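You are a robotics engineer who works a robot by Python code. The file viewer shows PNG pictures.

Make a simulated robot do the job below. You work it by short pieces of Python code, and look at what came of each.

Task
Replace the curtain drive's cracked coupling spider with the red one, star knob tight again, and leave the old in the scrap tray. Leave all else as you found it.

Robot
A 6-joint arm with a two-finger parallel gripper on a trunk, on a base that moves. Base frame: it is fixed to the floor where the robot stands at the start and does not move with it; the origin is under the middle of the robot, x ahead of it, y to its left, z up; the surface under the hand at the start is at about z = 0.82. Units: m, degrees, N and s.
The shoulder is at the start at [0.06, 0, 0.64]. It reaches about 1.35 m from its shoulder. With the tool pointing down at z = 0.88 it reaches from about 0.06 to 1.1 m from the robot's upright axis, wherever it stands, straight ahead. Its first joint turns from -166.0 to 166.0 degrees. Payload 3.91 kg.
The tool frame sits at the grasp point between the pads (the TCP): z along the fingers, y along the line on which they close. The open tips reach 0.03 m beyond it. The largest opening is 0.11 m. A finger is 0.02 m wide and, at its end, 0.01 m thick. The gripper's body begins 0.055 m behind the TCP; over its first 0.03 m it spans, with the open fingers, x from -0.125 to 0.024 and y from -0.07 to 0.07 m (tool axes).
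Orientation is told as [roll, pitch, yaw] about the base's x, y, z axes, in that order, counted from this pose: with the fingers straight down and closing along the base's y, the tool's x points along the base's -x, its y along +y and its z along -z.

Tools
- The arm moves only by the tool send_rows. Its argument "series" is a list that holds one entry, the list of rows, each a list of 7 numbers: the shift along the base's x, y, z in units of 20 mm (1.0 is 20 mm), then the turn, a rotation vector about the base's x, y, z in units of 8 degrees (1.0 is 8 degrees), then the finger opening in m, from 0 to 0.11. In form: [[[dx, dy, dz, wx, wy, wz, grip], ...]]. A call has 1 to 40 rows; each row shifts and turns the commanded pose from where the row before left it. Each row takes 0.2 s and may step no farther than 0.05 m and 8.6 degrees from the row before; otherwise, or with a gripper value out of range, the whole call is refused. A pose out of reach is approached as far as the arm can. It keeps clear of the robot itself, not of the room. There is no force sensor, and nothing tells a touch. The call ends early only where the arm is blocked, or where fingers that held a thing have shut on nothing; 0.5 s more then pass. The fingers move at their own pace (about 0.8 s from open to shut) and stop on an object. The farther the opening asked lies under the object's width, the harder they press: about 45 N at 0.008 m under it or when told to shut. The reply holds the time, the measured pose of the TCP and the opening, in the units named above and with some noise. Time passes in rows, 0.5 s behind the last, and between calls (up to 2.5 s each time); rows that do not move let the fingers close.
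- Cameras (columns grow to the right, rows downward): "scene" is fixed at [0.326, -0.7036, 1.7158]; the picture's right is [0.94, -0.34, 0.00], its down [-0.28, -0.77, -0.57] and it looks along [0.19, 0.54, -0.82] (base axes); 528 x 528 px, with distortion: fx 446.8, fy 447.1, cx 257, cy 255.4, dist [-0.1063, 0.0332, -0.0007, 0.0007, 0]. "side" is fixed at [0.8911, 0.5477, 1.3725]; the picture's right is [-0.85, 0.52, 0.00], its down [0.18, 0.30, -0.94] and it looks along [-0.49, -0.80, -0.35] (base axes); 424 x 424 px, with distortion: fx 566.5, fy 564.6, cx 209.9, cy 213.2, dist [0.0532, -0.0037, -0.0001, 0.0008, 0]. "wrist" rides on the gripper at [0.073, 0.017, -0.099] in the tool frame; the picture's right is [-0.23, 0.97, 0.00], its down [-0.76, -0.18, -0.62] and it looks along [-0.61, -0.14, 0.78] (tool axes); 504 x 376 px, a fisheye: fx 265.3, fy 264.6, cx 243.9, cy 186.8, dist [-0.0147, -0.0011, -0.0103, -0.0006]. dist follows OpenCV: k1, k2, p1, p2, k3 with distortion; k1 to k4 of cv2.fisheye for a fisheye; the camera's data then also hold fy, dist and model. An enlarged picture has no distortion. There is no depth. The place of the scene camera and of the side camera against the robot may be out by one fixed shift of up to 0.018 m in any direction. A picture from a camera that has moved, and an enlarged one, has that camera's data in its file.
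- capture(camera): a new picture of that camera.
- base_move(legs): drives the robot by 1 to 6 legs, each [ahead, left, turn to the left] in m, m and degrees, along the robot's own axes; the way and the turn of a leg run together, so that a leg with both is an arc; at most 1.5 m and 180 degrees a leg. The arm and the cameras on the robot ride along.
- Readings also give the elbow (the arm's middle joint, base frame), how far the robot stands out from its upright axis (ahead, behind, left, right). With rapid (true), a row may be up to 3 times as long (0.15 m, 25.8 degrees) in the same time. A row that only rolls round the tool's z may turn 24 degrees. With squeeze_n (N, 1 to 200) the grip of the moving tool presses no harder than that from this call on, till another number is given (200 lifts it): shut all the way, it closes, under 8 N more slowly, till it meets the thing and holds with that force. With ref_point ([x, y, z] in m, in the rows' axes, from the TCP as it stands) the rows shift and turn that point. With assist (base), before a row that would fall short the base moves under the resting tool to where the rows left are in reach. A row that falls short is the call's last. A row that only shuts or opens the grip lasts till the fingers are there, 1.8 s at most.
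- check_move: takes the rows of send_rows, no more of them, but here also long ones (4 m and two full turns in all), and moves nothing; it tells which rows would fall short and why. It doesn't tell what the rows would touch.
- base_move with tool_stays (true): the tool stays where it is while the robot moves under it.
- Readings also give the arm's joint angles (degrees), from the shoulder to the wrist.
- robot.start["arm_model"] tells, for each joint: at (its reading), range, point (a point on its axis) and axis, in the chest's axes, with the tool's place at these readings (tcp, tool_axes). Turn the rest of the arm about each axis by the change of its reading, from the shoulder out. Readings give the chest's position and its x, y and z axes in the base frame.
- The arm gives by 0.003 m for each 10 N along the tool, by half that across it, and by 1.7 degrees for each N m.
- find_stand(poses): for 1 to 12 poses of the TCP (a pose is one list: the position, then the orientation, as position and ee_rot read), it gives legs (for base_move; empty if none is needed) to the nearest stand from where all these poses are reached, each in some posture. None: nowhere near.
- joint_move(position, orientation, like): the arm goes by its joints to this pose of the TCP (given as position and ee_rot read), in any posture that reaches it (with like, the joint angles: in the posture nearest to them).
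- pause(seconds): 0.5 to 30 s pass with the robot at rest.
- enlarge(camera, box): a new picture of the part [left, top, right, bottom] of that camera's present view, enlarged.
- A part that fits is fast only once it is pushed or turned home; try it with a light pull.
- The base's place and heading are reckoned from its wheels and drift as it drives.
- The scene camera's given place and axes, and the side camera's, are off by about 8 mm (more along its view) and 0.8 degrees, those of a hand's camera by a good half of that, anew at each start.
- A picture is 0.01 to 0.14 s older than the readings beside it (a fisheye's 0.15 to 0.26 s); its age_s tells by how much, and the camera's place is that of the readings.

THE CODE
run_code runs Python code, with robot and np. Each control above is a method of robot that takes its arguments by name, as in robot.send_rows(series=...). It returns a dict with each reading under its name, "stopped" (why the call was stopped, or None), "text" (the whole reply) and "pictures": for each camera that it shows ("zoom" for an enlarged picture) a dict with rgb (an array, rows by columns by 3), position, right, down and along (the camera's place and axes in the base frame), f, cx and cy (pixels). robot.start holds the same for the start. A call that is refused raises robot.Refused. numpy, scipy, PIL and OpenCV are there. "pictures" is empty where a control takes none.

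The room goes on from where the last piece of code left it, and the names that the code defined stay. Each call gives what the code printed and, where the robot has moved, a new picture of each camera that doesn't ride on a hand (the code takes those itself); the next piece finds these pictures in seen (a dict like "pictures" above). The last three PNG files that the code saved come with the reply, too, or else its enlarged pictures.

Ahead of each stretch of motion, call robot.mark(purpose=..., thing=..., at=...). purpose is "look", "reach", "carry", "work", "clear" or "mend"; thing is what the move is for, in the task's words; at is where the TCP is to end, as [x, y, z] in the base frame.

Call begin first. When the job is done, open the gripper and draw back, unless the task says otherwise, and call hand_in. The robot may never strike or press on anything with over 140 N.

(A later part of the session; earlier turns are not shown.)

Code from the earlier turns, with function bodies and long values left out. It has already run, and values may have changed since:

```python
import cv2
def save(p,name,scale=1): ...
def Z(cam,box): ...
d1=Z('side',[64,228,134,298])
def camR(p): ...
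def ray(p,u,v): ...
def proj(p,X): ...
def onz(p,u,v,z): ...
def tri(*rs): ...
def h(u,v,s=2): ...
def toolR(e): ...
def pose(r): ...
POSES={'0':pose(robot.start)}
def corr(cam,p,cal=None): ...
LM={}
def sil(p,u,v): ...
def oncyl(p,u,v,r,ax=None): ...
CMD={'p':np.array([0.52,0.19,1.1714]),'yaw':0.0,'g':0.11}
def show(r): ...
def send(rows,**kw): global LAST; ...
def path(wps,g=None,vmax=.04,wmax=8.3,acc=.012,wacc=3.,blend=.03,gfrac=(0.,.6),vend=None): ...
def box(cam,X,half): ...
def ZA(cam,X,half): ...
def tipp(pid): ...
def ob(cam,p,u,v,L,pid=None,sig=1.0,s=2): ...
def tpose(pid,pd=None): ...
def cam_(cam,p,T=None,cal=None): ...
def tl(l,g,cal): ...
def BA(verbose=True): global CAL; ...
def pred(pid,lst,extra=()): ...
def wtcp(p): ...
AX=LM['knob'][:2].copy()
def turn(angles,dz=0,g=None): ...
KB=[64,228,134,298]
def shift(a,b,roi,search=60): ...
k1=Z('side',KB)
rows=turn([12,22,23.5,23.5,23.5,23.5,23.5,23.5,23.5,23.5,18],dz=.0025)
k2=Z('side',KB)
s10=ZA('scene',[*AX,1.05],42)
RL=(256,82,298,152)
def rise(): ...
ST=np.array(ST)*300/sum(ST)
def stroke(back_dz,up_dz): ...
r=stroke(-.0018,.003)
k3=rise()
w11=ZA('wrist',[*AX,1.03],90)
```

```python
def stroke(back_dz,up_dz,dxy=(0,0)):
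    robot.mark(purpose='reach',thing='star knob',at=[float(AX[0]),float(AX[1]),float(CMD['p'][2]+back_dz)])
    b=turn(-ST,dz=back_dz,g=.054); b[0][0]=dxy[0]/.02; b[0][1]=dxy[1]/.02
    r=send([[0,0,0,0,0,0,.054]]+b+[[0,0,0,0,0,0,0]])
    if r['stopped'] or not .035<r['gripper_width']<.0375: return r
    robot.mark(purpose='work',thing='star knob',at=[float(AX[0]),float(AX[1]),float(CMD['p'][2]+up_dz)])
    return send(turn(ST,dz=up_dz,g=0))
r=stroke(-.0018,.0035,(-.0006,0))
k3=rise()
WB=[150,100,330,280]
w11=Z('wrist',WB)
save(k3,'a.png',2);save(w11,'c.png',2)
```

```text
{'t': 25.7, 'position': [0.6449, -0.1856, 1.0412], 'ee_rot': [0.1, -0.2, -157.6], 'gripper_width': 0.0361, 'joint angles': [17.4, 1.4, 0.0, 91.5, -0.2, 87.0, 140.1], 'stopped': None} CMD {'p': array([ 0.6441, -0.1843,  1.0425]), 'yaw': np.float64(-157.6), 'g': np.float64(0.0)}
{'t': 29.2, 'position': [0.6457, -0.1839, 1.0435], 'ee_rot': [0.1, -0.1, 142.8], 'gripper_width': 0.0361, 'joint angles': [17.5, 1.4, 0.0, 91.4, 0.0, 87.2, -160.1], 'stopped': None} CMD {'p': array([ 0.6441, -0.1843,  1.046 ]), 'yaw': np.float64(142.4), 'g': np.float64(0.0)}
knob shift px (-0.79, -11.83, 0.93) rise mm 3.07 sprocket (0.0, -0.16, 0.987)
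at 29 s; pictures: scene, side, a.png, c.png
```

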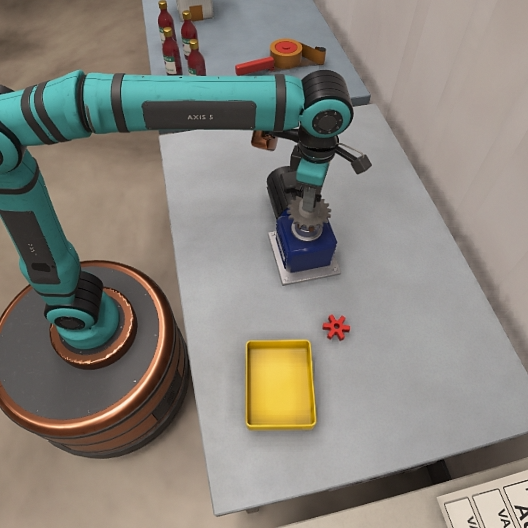

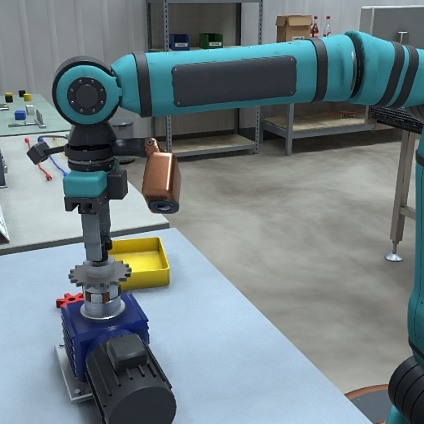

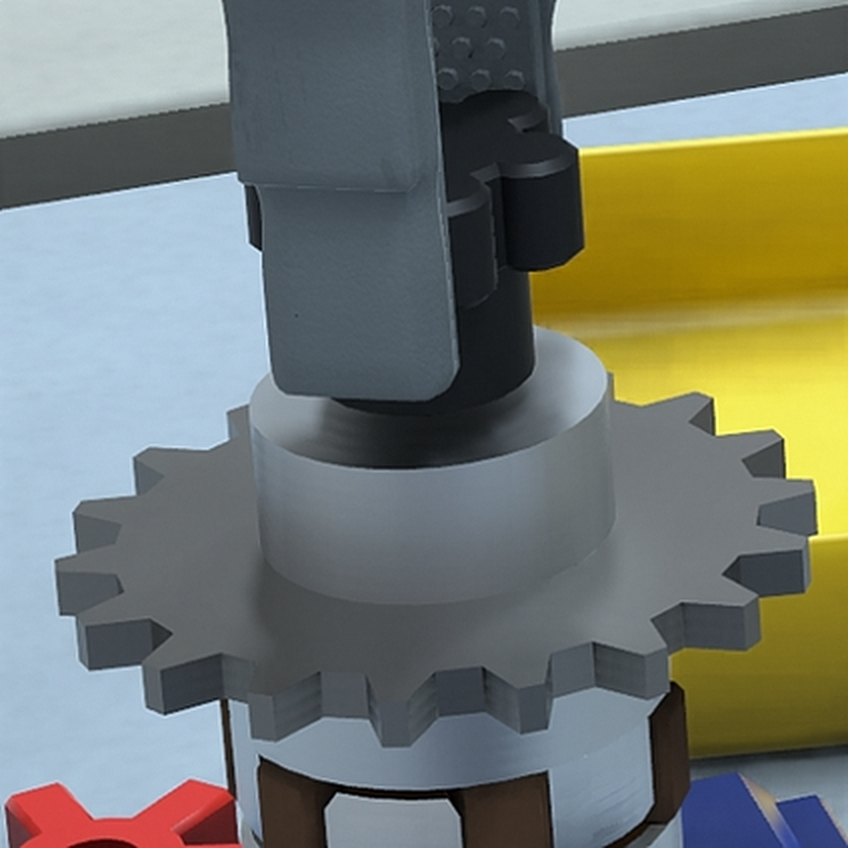

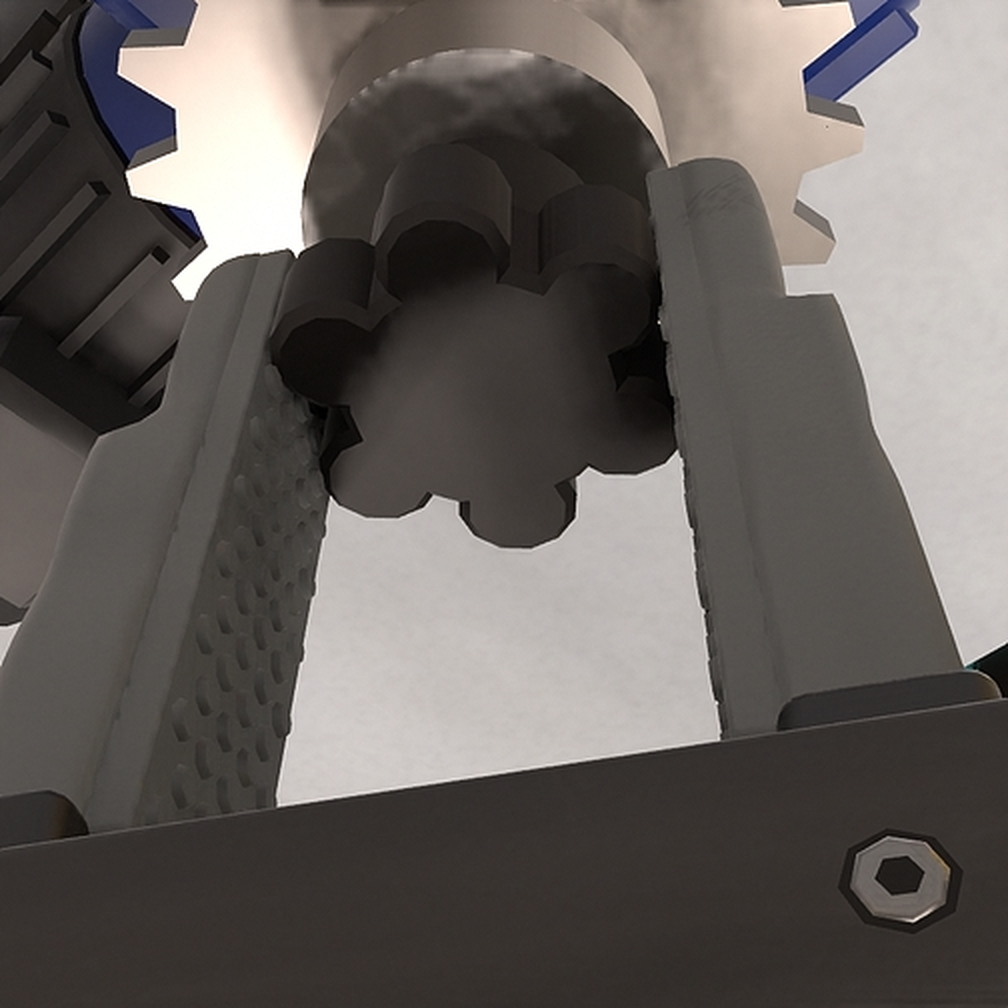

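```python
r=stroke(-.0024,.004)
k3=rise()
w11=Z('wrist',WB)
save(k3,'a.png',2);save(w11,'c.png',2)
```

```text
{'t': 34.0, 'position': [0.6454, -0.1855, 1.0439], 'ee_rot': [-0.1, 0.3, -157.6], 'gripper_width': 0.0361, 'joint angles': [17.6, 1.5, 0.0, 91.3, 0.2, 87.0, 140.0], 'stopped': None} CMD {'p': array([ 0.6441, -0.1843,  1.0436]), 'yaw': np.float64(-157.6), 'g': np.float64(0.0)}
{'t': 37.4, 'position': [0.6453, -0.1849, 1.0455], 'ee_rot': [0.0, 0.2, 142.5], 'gripper_width': 0.0361, 'joint angles': [17.5, 1.3, 0.0, 91.3, 0.0, 86.9, -160.0], 'stopped': None} CMD {'p': array([ 0.6441, -0.1843,  1.0476]), 'yaw': np.float64(142.4), 'g': np.float64(0.0)}
knob shift px (-0.99, -15.85, 0.928) rise mm 4.12 sprocket (-0.0, -0.16, 0.987)
at 37 s; pictures: scene, side, a.png, c.png
```

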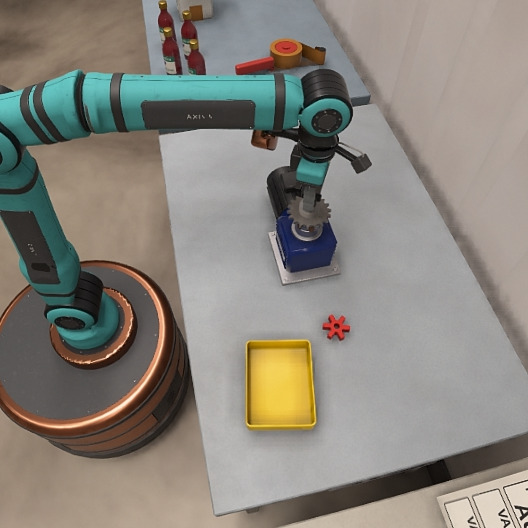

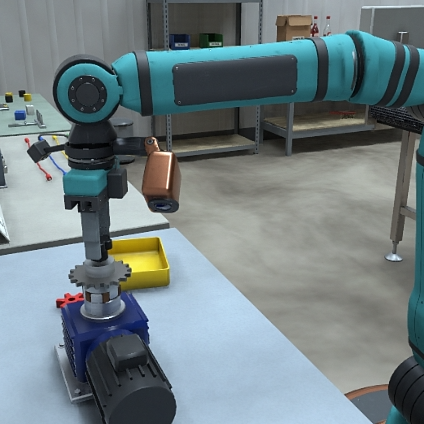

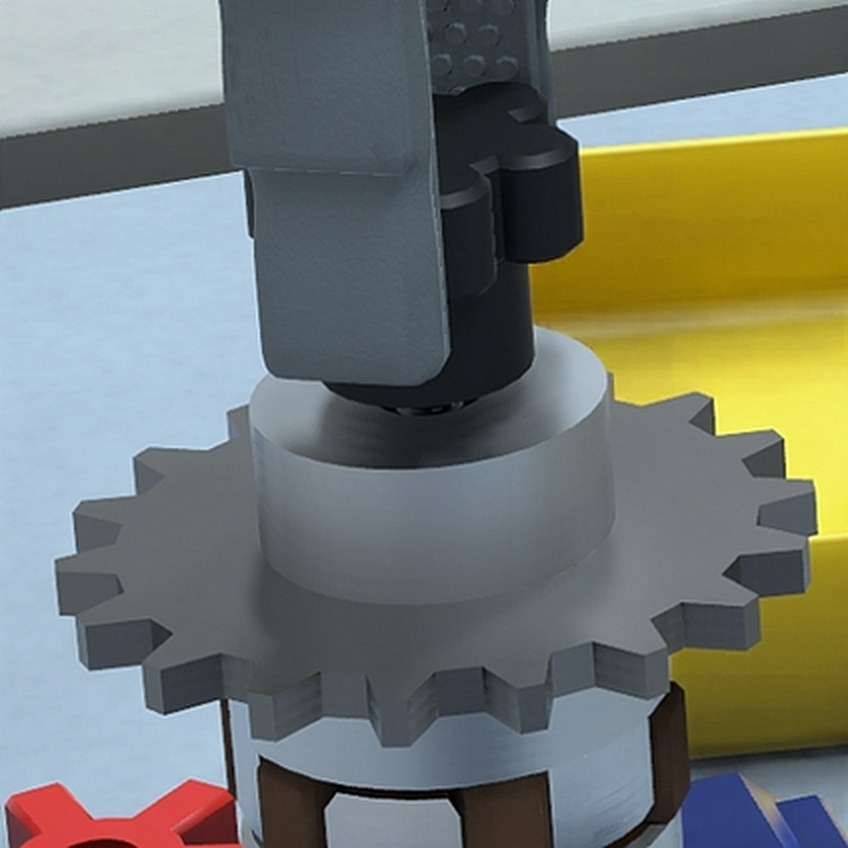

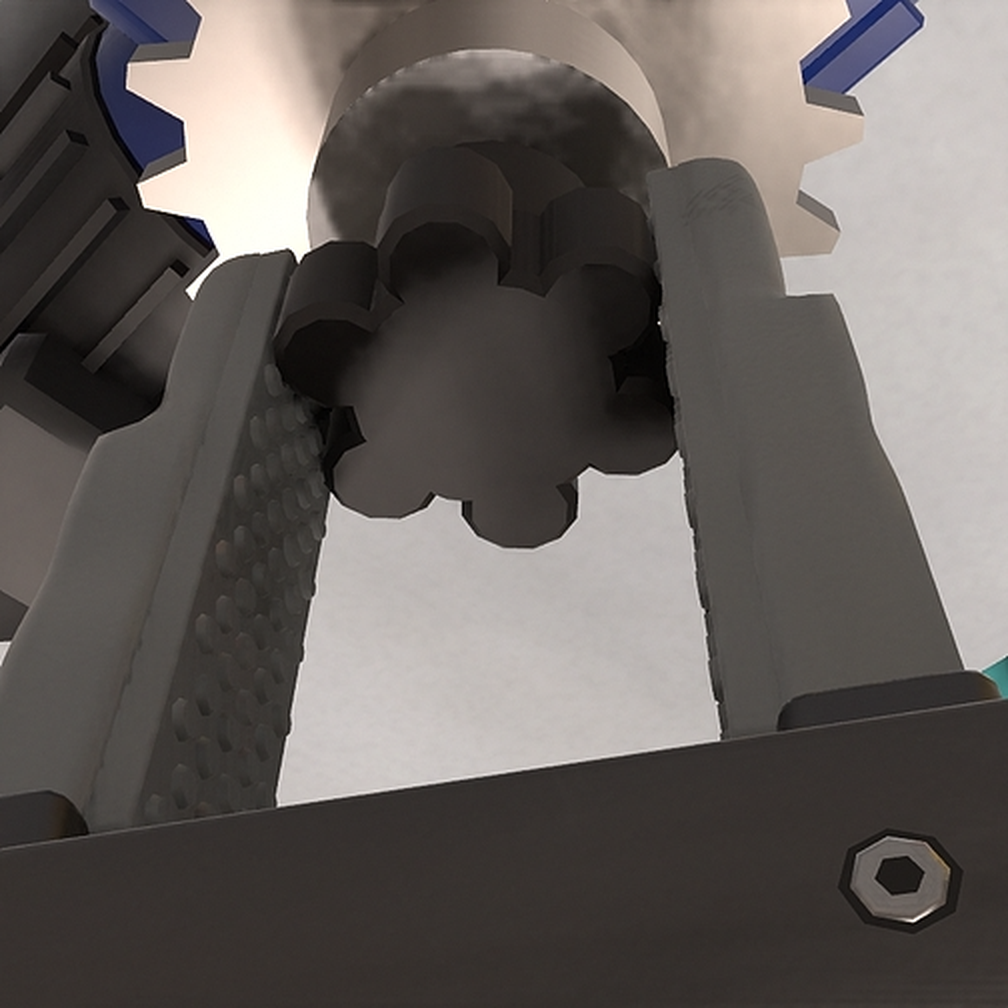

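```python
r=stroke(-.0031,.004,(-.0003,0))
k3=rise()
w11=Z('wrist',WB)
save(k3,'a.png',2);save(w11,'c.png',2)
```

```text
{'t': 42.2, 'position': [0.6455, -0.1847, 1.0454], 'ee_rot': [0.3, -0.2, -157.7], 'gripper_width': 0.0361, 'joint angles': [17.4, 1.4, 0.0, 91.3, -0.2, 87.1, 140.3], 'stopped': None} CMD {'p': array([ 0.6438, -0.1843,  1.0445]), 'yaw': np.float64(-157.6), 'g': np.float64(0.0)}
{'t': 45.7, 'position': [0.6446, -0.1844, 1.0484], 'ee_rot': [0.0, 0.2, 142.6], 'gripper_width': 0.0361, 'joint angles': [17.5, 1.2, 0.0, 91.0, 0.0, 87.3, -160.1], 'stopped': None} CMD {'p': array([ 0.6438, -0.1843,  1.0485]), 'yaw': np.float64(142.4), 'g': np.float64(0.0)}
knob shift px (1.32, -32.83, 0.868) rise mm 8.53 sprocket (-0.0, -0.16, 0.988)
at 46 s; pictures: scene, side, a.png, c.png
```

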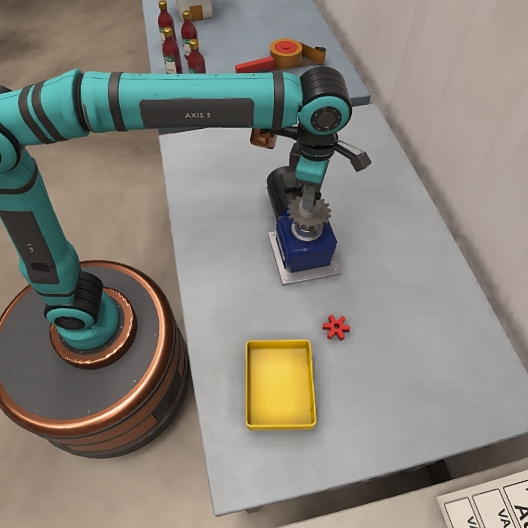

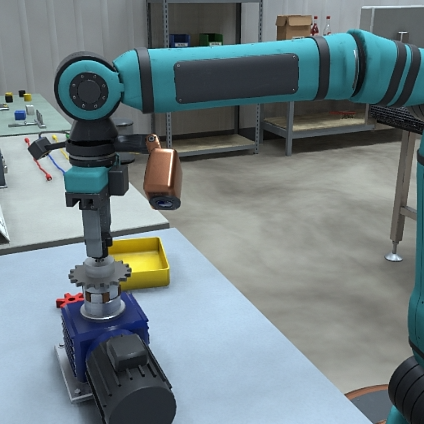

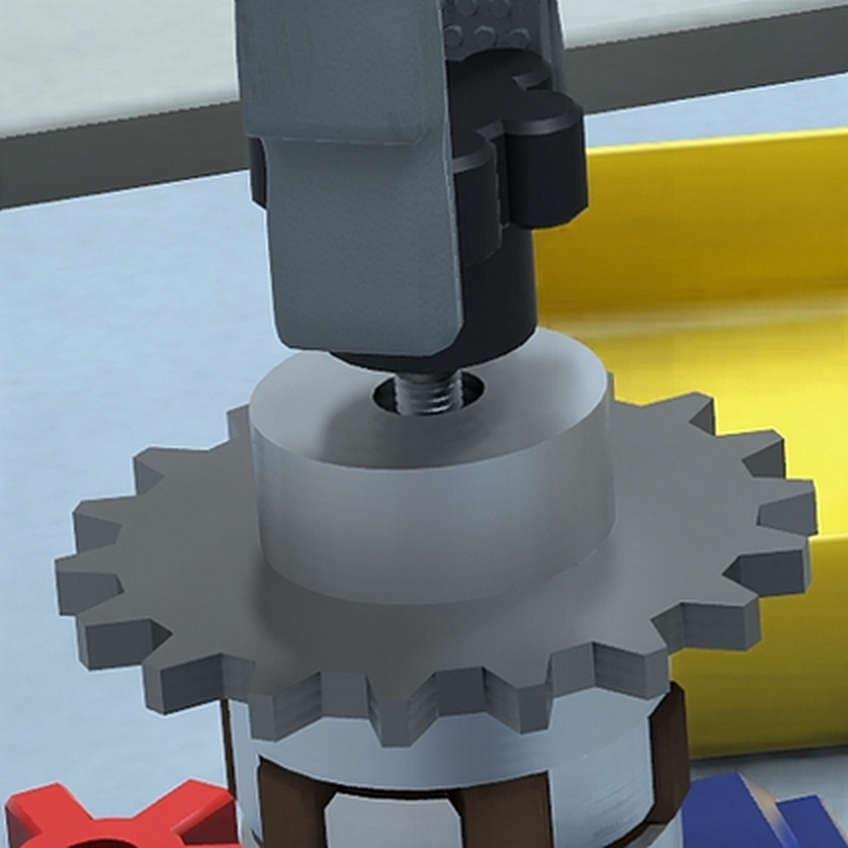

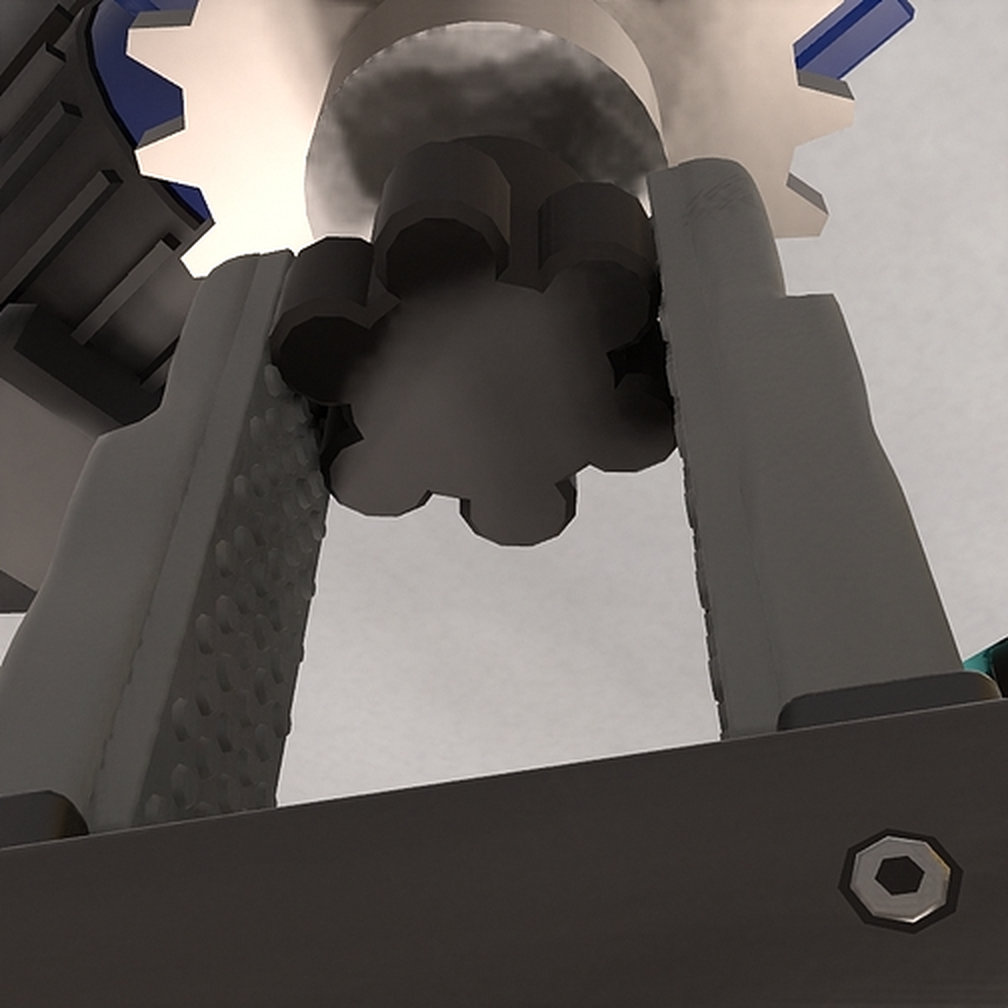

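```python
KP=np.array([0.48,-0.08]); HP=np.array([0.47,-0.225])
w_knob_ref=w11
robot.mark(purpose='carry',thing='star knob',at=[*map(float,KP),0.86])
r=send(path([(*CMD['p'][:2],1.078,142.4)],vmax=.02,acc=.006))
POSES['5']=pose(r)
s10=ZA('scene',[*AX,1.03],42);d10=ZA('side',[*AX,1.06],75);k3=Z('side',KB);w11=Z('wrist',[150,40,330,220])
save(k3,'a.png',2);save(s10,'b.png',2);save(d10,'c.png',2)
pred('5',[('scene',s10),('side',d10)],['knob'])
```

```text
{'t': 47.0, 'position': [0.6451, -0.1836, 1.077], 'ee_rot': [-0.1, 0.1, 142.5], 'gripper_width': 0.0361, 'joint angles': [17.5, 1.6, 0.0, 87.6, 0.0, 90.6, -160.0], 'stopped': None} CMD {'p': array([ 0.6438, -0.1843,  1.078 ]), 'yaw': np.float64(142.4), 'g': np.float64(0.0)}
scene {('tip', -1, -1): (506, 372), ('tip', -1, 1): (451, 536), ('tip', 1, -1): (627, 399), ('tip', 1, 1): (574, 565), ('scr', -1, 1): (397, 106), ('scr', -1, 2): (360, 207), ('scr', 1, 1): (727, 177), ('scr', 1, 2): (695, 280), 'knob': (528, 544)}
side {('tip', -1, -1): (446, 506), ('tip', -1, 1): (486, 452), ('tip', 1, -1): (369, 503), ('tip', 1, 1): (413, 449), ('scr', -1, -2): (443, 180), ('scr', -1, -1): (468, 155), ('scr', -1, 1): (525, 98), ('scr', -1, 2): (546, 76), ('scr', 1, -2): (244, 174), ('scr', 1, -1): (274, 148), ('scr', 1, 1): (342, 92), ('scr', 1, 2): (367, 71), 'knob': (435, 537)}
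at 47 s; pictures: scene, side, a.png, b.png, c.png
```

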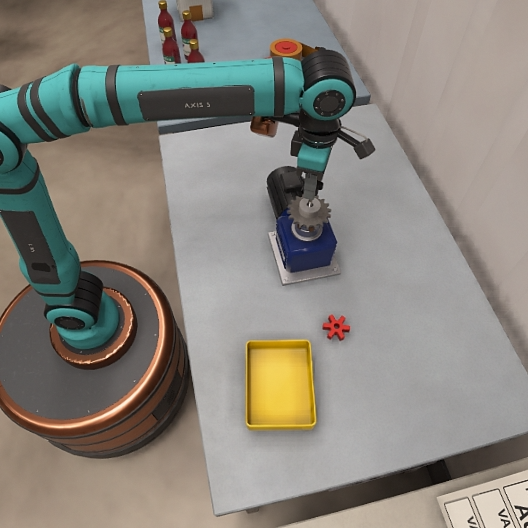

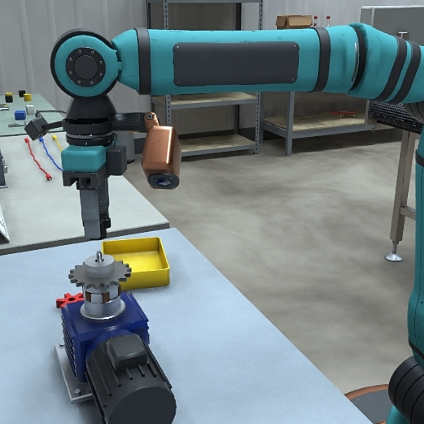

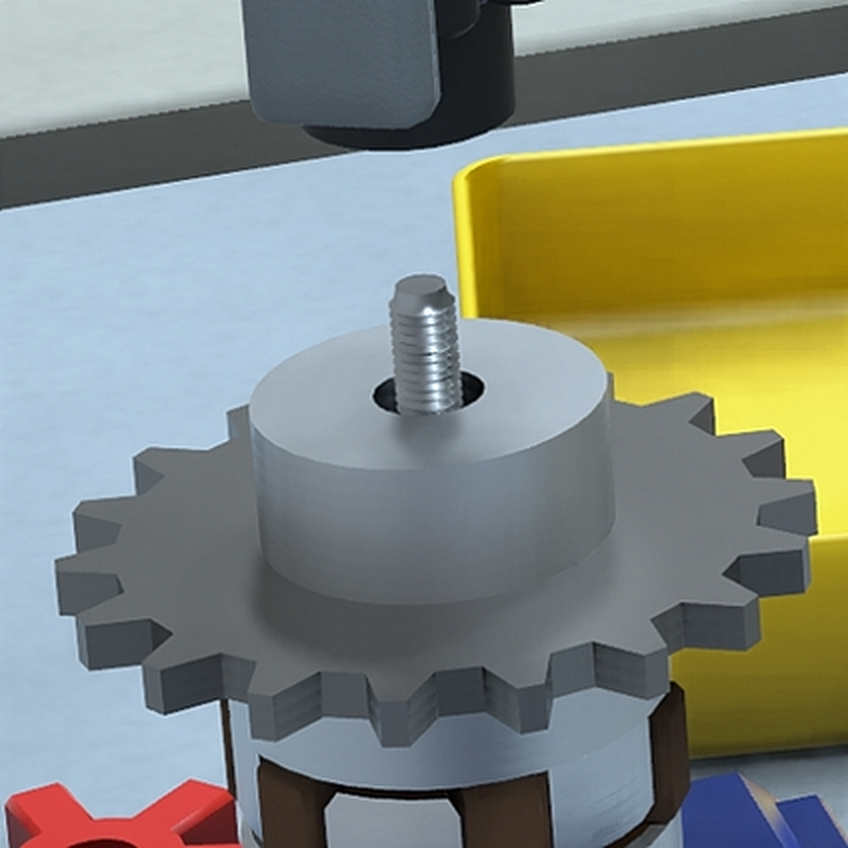

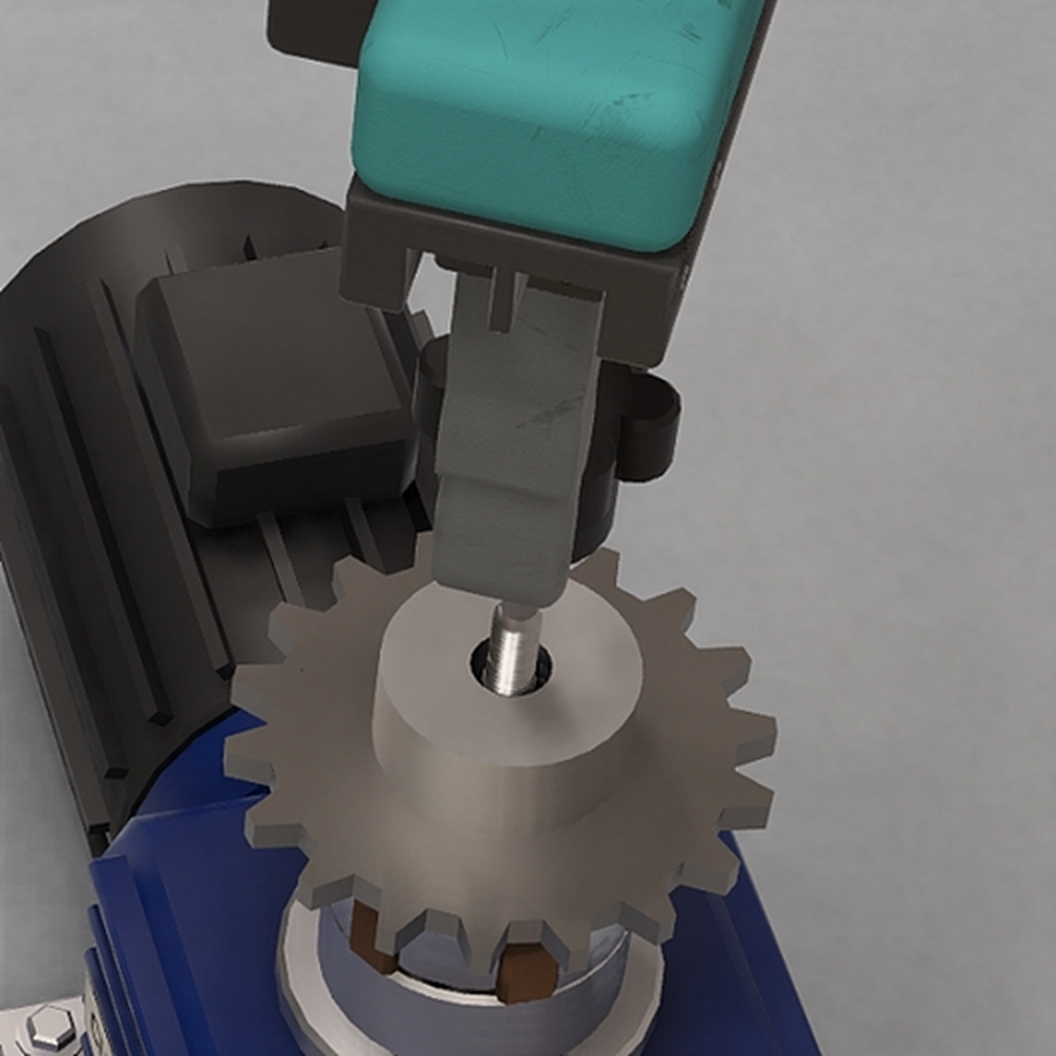

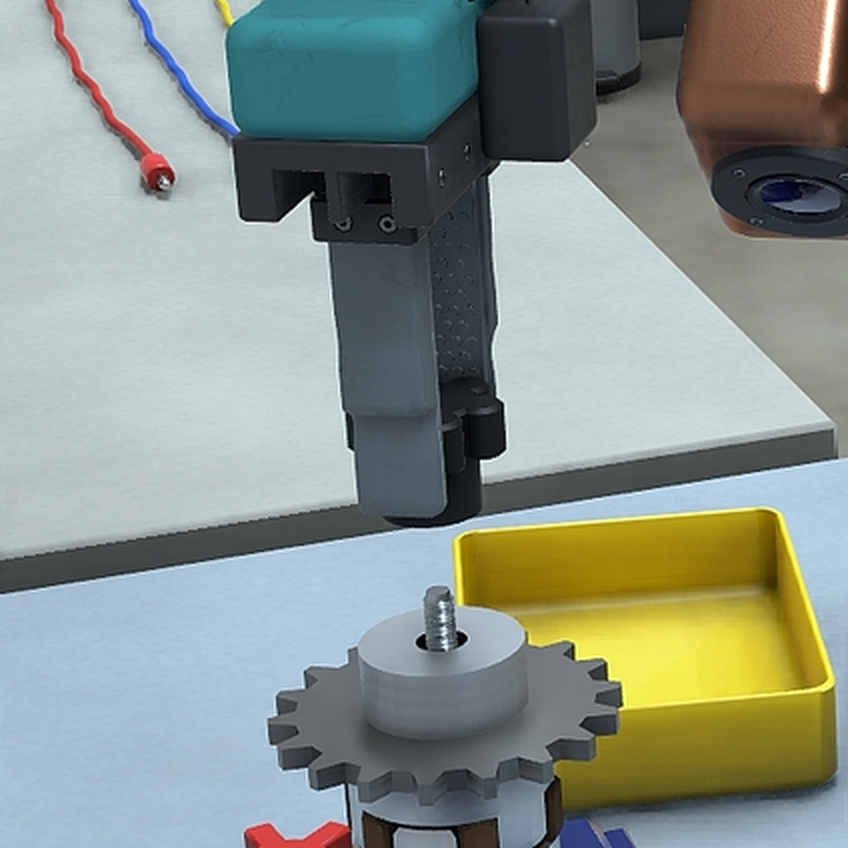

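```python
k_stud=k3; s_stud=s10
KP=np.array([0.478,-0.095]); HP=np.array([0.47,-0.225])
print(proj(corr('side',robot.start['pictures']['side']),[[*KP,.82],[*HP,.82]]))
Kc=corr('side',k3)
print('stud top',sil(Kc,421,284),'hole',sil(Kc,428,394),sil(Kc,373,397),sil(Kc,484,390))
print('hole tri',tri(ray(Kc,*h(428.5,394)),ray(corr('scene',s10),*h(511.5,664))))
robot.mark(purpose='carry',thing='star knob',at=[*map(float,KP),0.86])
rows=path([(*KP,1.078,142.4),(*KP,.866,142.4)],blend=.09,vend=.008)+[[0,0,-.15,0,0,0,0],[0,0,-.1,0,0,0,0],[0,0,-.05,0,0,0,0]]
print(len(rows),robot.check_move(series=[rows])['text'])
r=send(rows)
POSES['6']=pose(r)
s11=ZA('scene',[*KP,.85],42);d11=ZA('side',[*KP,.87],50);w12=Z('wrist',WB)
save(w12,'a.png',2);save(s11,'b.png',2);save(d11,'c.png',2)
pred('6',[('scene',s11),('side',d11)])
print(proj(corr('side',d11),[[*(KP+.0128*np.array([.54,.84])),.8205]])*2+.5)
```

```text
[[227.1046 360.191 ]
 [191.3529 321.5661]]
stud top (0.0001, 1.0149) hole (0.0002, 1.0003) (0.0068, 1.0005) (0.0065, 1.0001)
hole tri (array([ 0.6449, -0.1841,  1.0003]), [0.0, 0.0])
17 every row is in reach
{'t': 50.8, 'position': [0.4794, -0.0934, 0.8606], 'ee_rot': [0.0, 0.0, 142.5], 'gripper_width': 0.0361, 'joint angles': [12.6, -13.9, 0.0, 125.7, 0.0, 68.2, -155.1], 'stopped': None} CMD {'p': array([ 0.478, -0.095,  0.86 ]), 'yaw': np.float64(142.4), 'g': np.float64(0.0)}
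scene {('tip', -1, -1): (532, 504), ('tip', -1, 1): (466, 651), ('tip', 1, -1): (628, 528), ('tip', 1, 1): (564, 676), ('scr', -1, -2): (476, 62), ('scr', -1, -1): (436, 146), ('scr', -1, 1): (336, 357), ('scr', -1, 2): (293, 447), ('scr', 1, -2): (723, 121), ('scr', 1, -1): (686, 206), ('scr', 1, 1): (591, 421), ('scr', 1, 2): (551, 512)}
side {('tip', -1, -1): (469, 675), ('tip', -1, 1): (483, 562), ('tip', 1, -1): (363, 668), ('tip', 1, 1): (380, 555), ('scr', -1, -2): (546, 314), ('scr', -1, -1): (553, 252), ('scr', -1, 1): (568, 112), ('scr', -1, 2): (574, 59), ('scr', 1, -2): (270, 298), ('scr', 1, -1): (283, 237), ('scr', 1, 1): (313, 98), ('scr', 1, 2): (324, 45)}
[[425.1349 694.0332]]
at 51 s; pictures: scene, side, a.png, b.png, c.png
```

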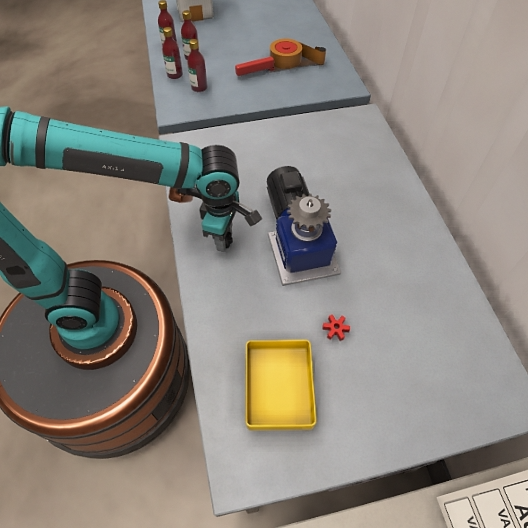

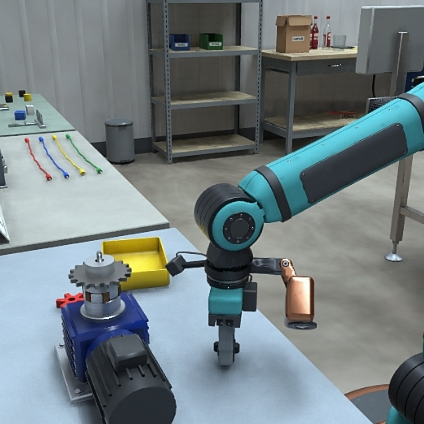

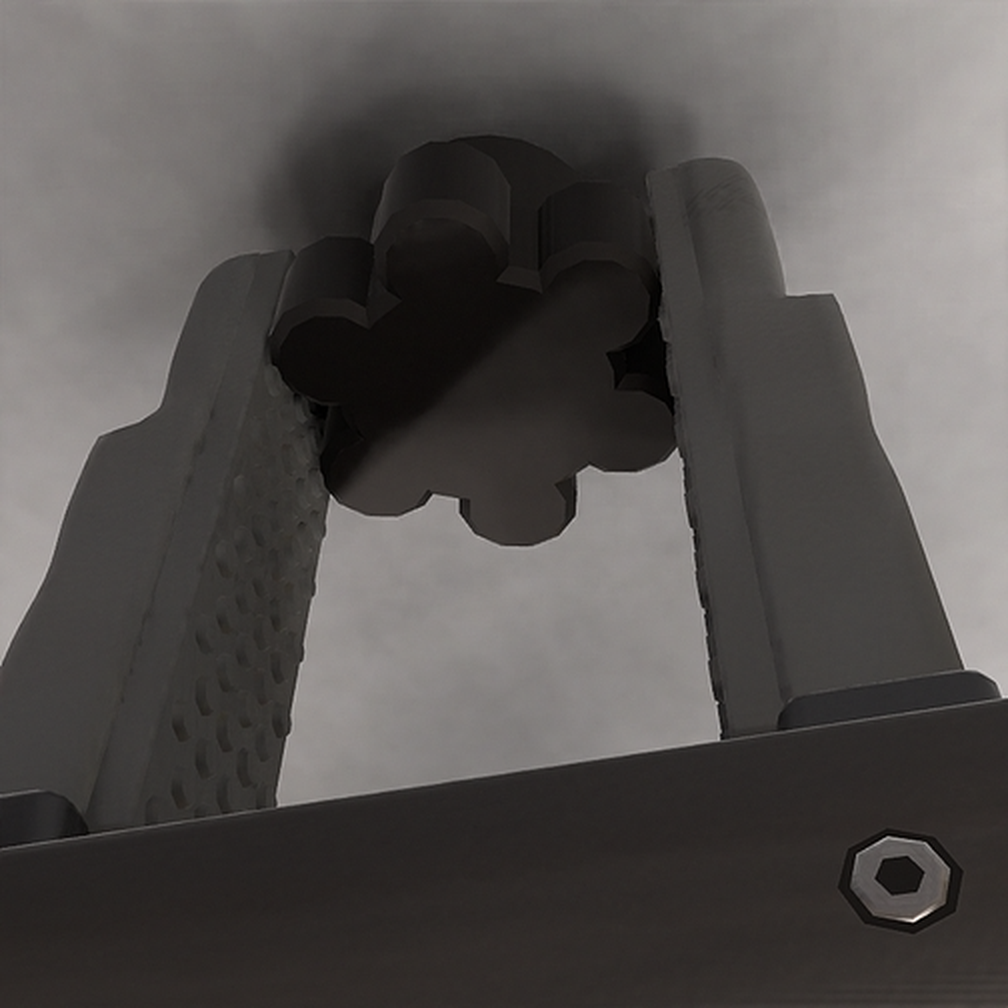

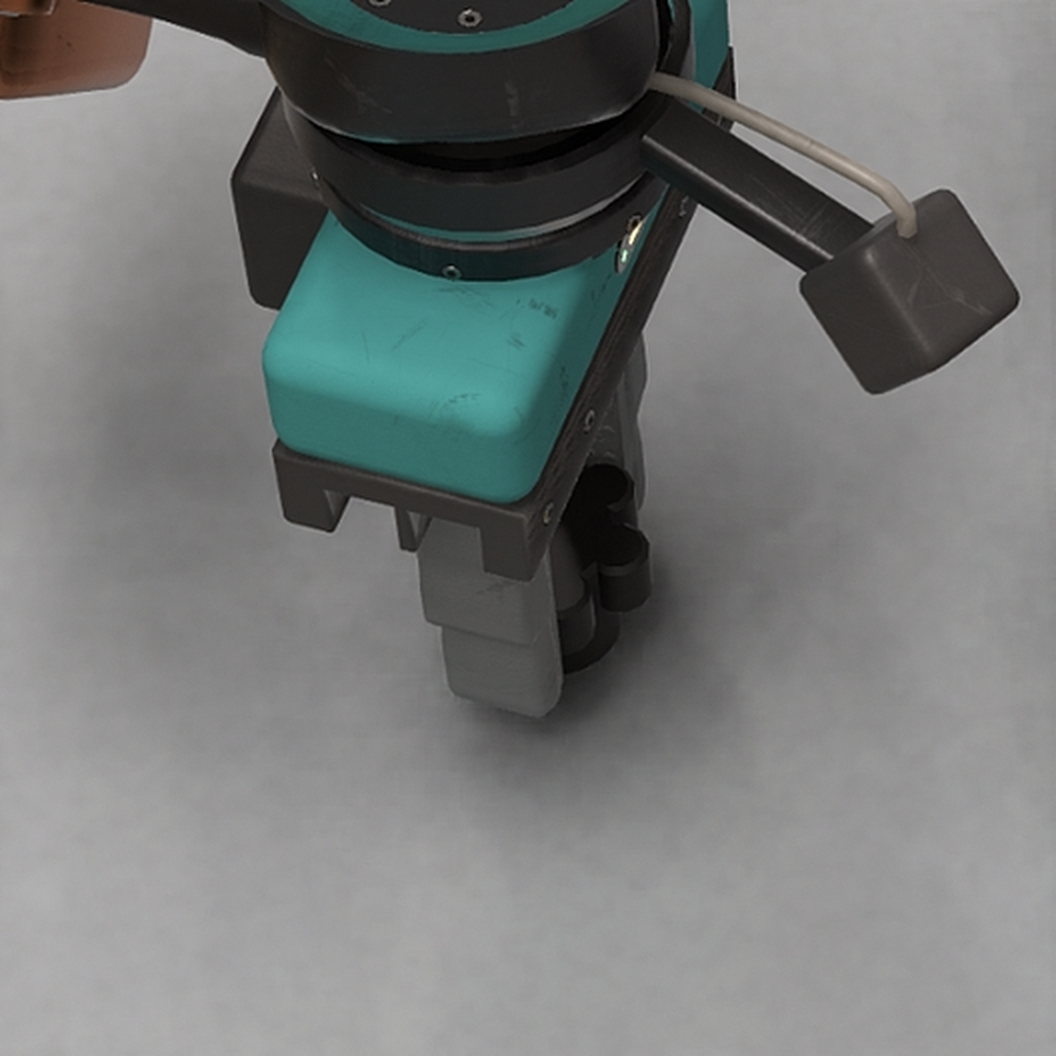

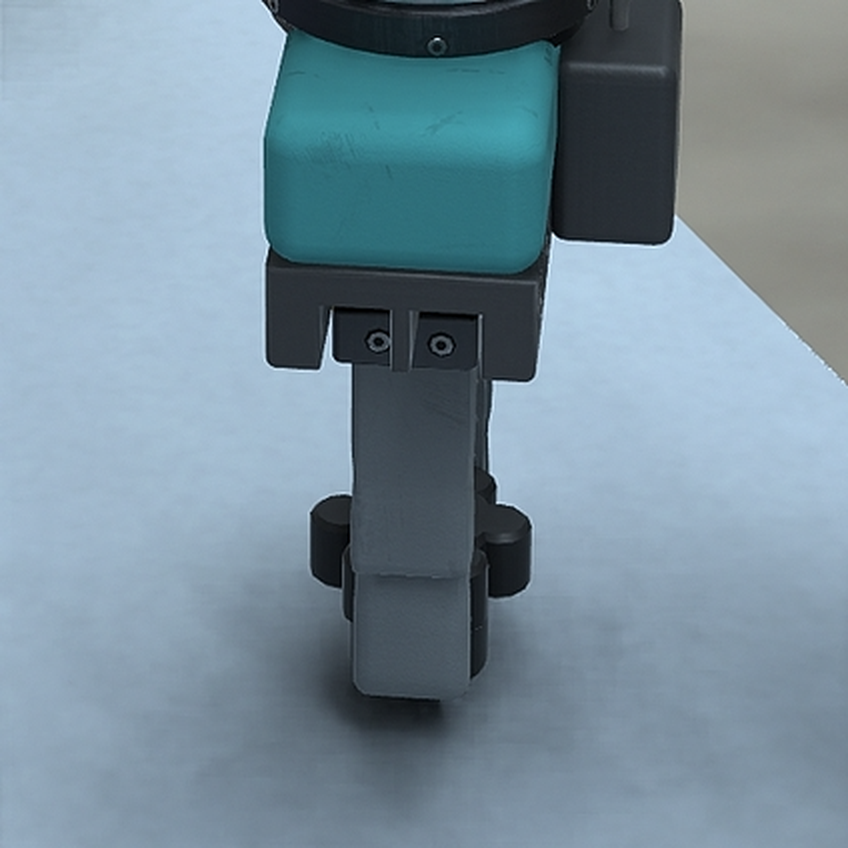

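```python
for (u,v),k in zip([(684,206),(589,421),(548,513)],[-1,1,2]): ob('scene',s11,u,v,('scr',1,k),'6')
AX=np.array([0.6448,-0.1842]); AC=np.array([0.6437,-0.1841])
robot.mark(purpose='clear',thing='star knob',at=[*map(float,KP),0.86])
r=send([[0,0,0,0,0,0,.062]])
w13=Z('wrist',WB); d12=ZA('side',[*KP,.87],50)
robot.mark(purpose='reach',thing='sprocket hub of the coupling',at=[*map(float,AX),1.0155])
rows=path([(*KP,1.08,135),(*AC,1.08,112.5),(*AC,1.0155,112.5)],blend=[.11,.035],vend=.005)
print(len(rows),robot.check_move(series=[rows])['text'])
r=send(rows)
POSES['7']=pose(r)
s12=ZA('scene',[*AX,1.02],42);d13=ZA('side',[*AX,1.02],62);w14=Z('wrist',[130,20,350,240])
save(w14,'a.png',2);save(s12,'b.png',2);save(d13,'c.png',2)
LM['stud']=np.array([*AX,1.0149]);LM['hole']=np.array([*AX,1.0003])
pred('7',[('scene',s12),('side',d13),('wrist',w14)],['stud','hole'])
print('knob moved on release',shift(w12,w13,(170,150,300,290),15))
```

```text
{'t': 51.3, 'position': [0.4794, -0.0932, 0.8606], 'ee_rot': [0.0, 0.0, 142.5], 'gripper_width': 0.0623, 'joint angles': [12.6, -13.9, 0.0, 125.6, 0.0, 68.2, -155.1], 'stopped': None} CMD {'p': array([ 0.478, -0.095,  0.86 ]), 'yaw': np.float64(142.4), 'g': np.float64(0.062)}
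16 every row is in reach
{'t': 55.0, 'position': [0.6455, -0.1851, 1.0159], 'ee_rot': [0.0, 0.0, 112.5], 'gripper_width': 0.0623, 'joint angles': [17.5, 1.3, 0.0, 94.5, 0.0, 84.1, -130.0], 'stopped': None} CMD {'p': array([ 0.6437, -0.1841,  1.0155]), 'yaw': np.float64(112.5), 'g': np.float64(0.062)}
scene {('tip', -1, -1): (608, 543), ('tip', -1, 1): (347, 740), ('tip', 1, -1): (694, 609), ('tip', 1, 1): (433, 809), ('scr', -1, -2): (671, 49), ('scr', -1, -1): (580, 113), ('scr', -1, 1): (351, 275), ('scr', -1, 2): (255, 343), ('scr', 1, -2): (899, 211), ('scr', 1, -1): (808, 278), ('scr', 1, 1): (579, 448), ('scr', 1, 2): (482, 519), 'stud': (532, 555), 'hole': (524, 614)}
side {('tip', -1, -1): (355, 635), ('tip', -1, 1): (568, 530), ('tip', 1, -1): (292, 610), ('tip', 1, 1): (505, 508), ('scr', -1, -2): (311, 254), ('scr', -1, -1): (390, 223), ('scr', -1, 1): (569, 153), ('scr', -1, 2): (638, 126), ('scr', 1, -2): (152, 203), ('scr', 1, -1): (232, 174), ('scr', 1, 1): (412, 109), ('scr', 1, 2): (482, 83), 'stud': (428, 448), 'hole': (433, 510)}
wrist {('tip', -1, -1): (326, 737), ('tip', -1, 1): (711, 663), ('tip', 1, -1): (280, 634), ('tip', 1, 1): (695, 546), 'stud': (496, 771), 'hole': (499, 707)}
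knob moved on release (0.07, -4.79, 0.981)
at 55 s; pictures: scene, side, a.png, b.png, c.png
```

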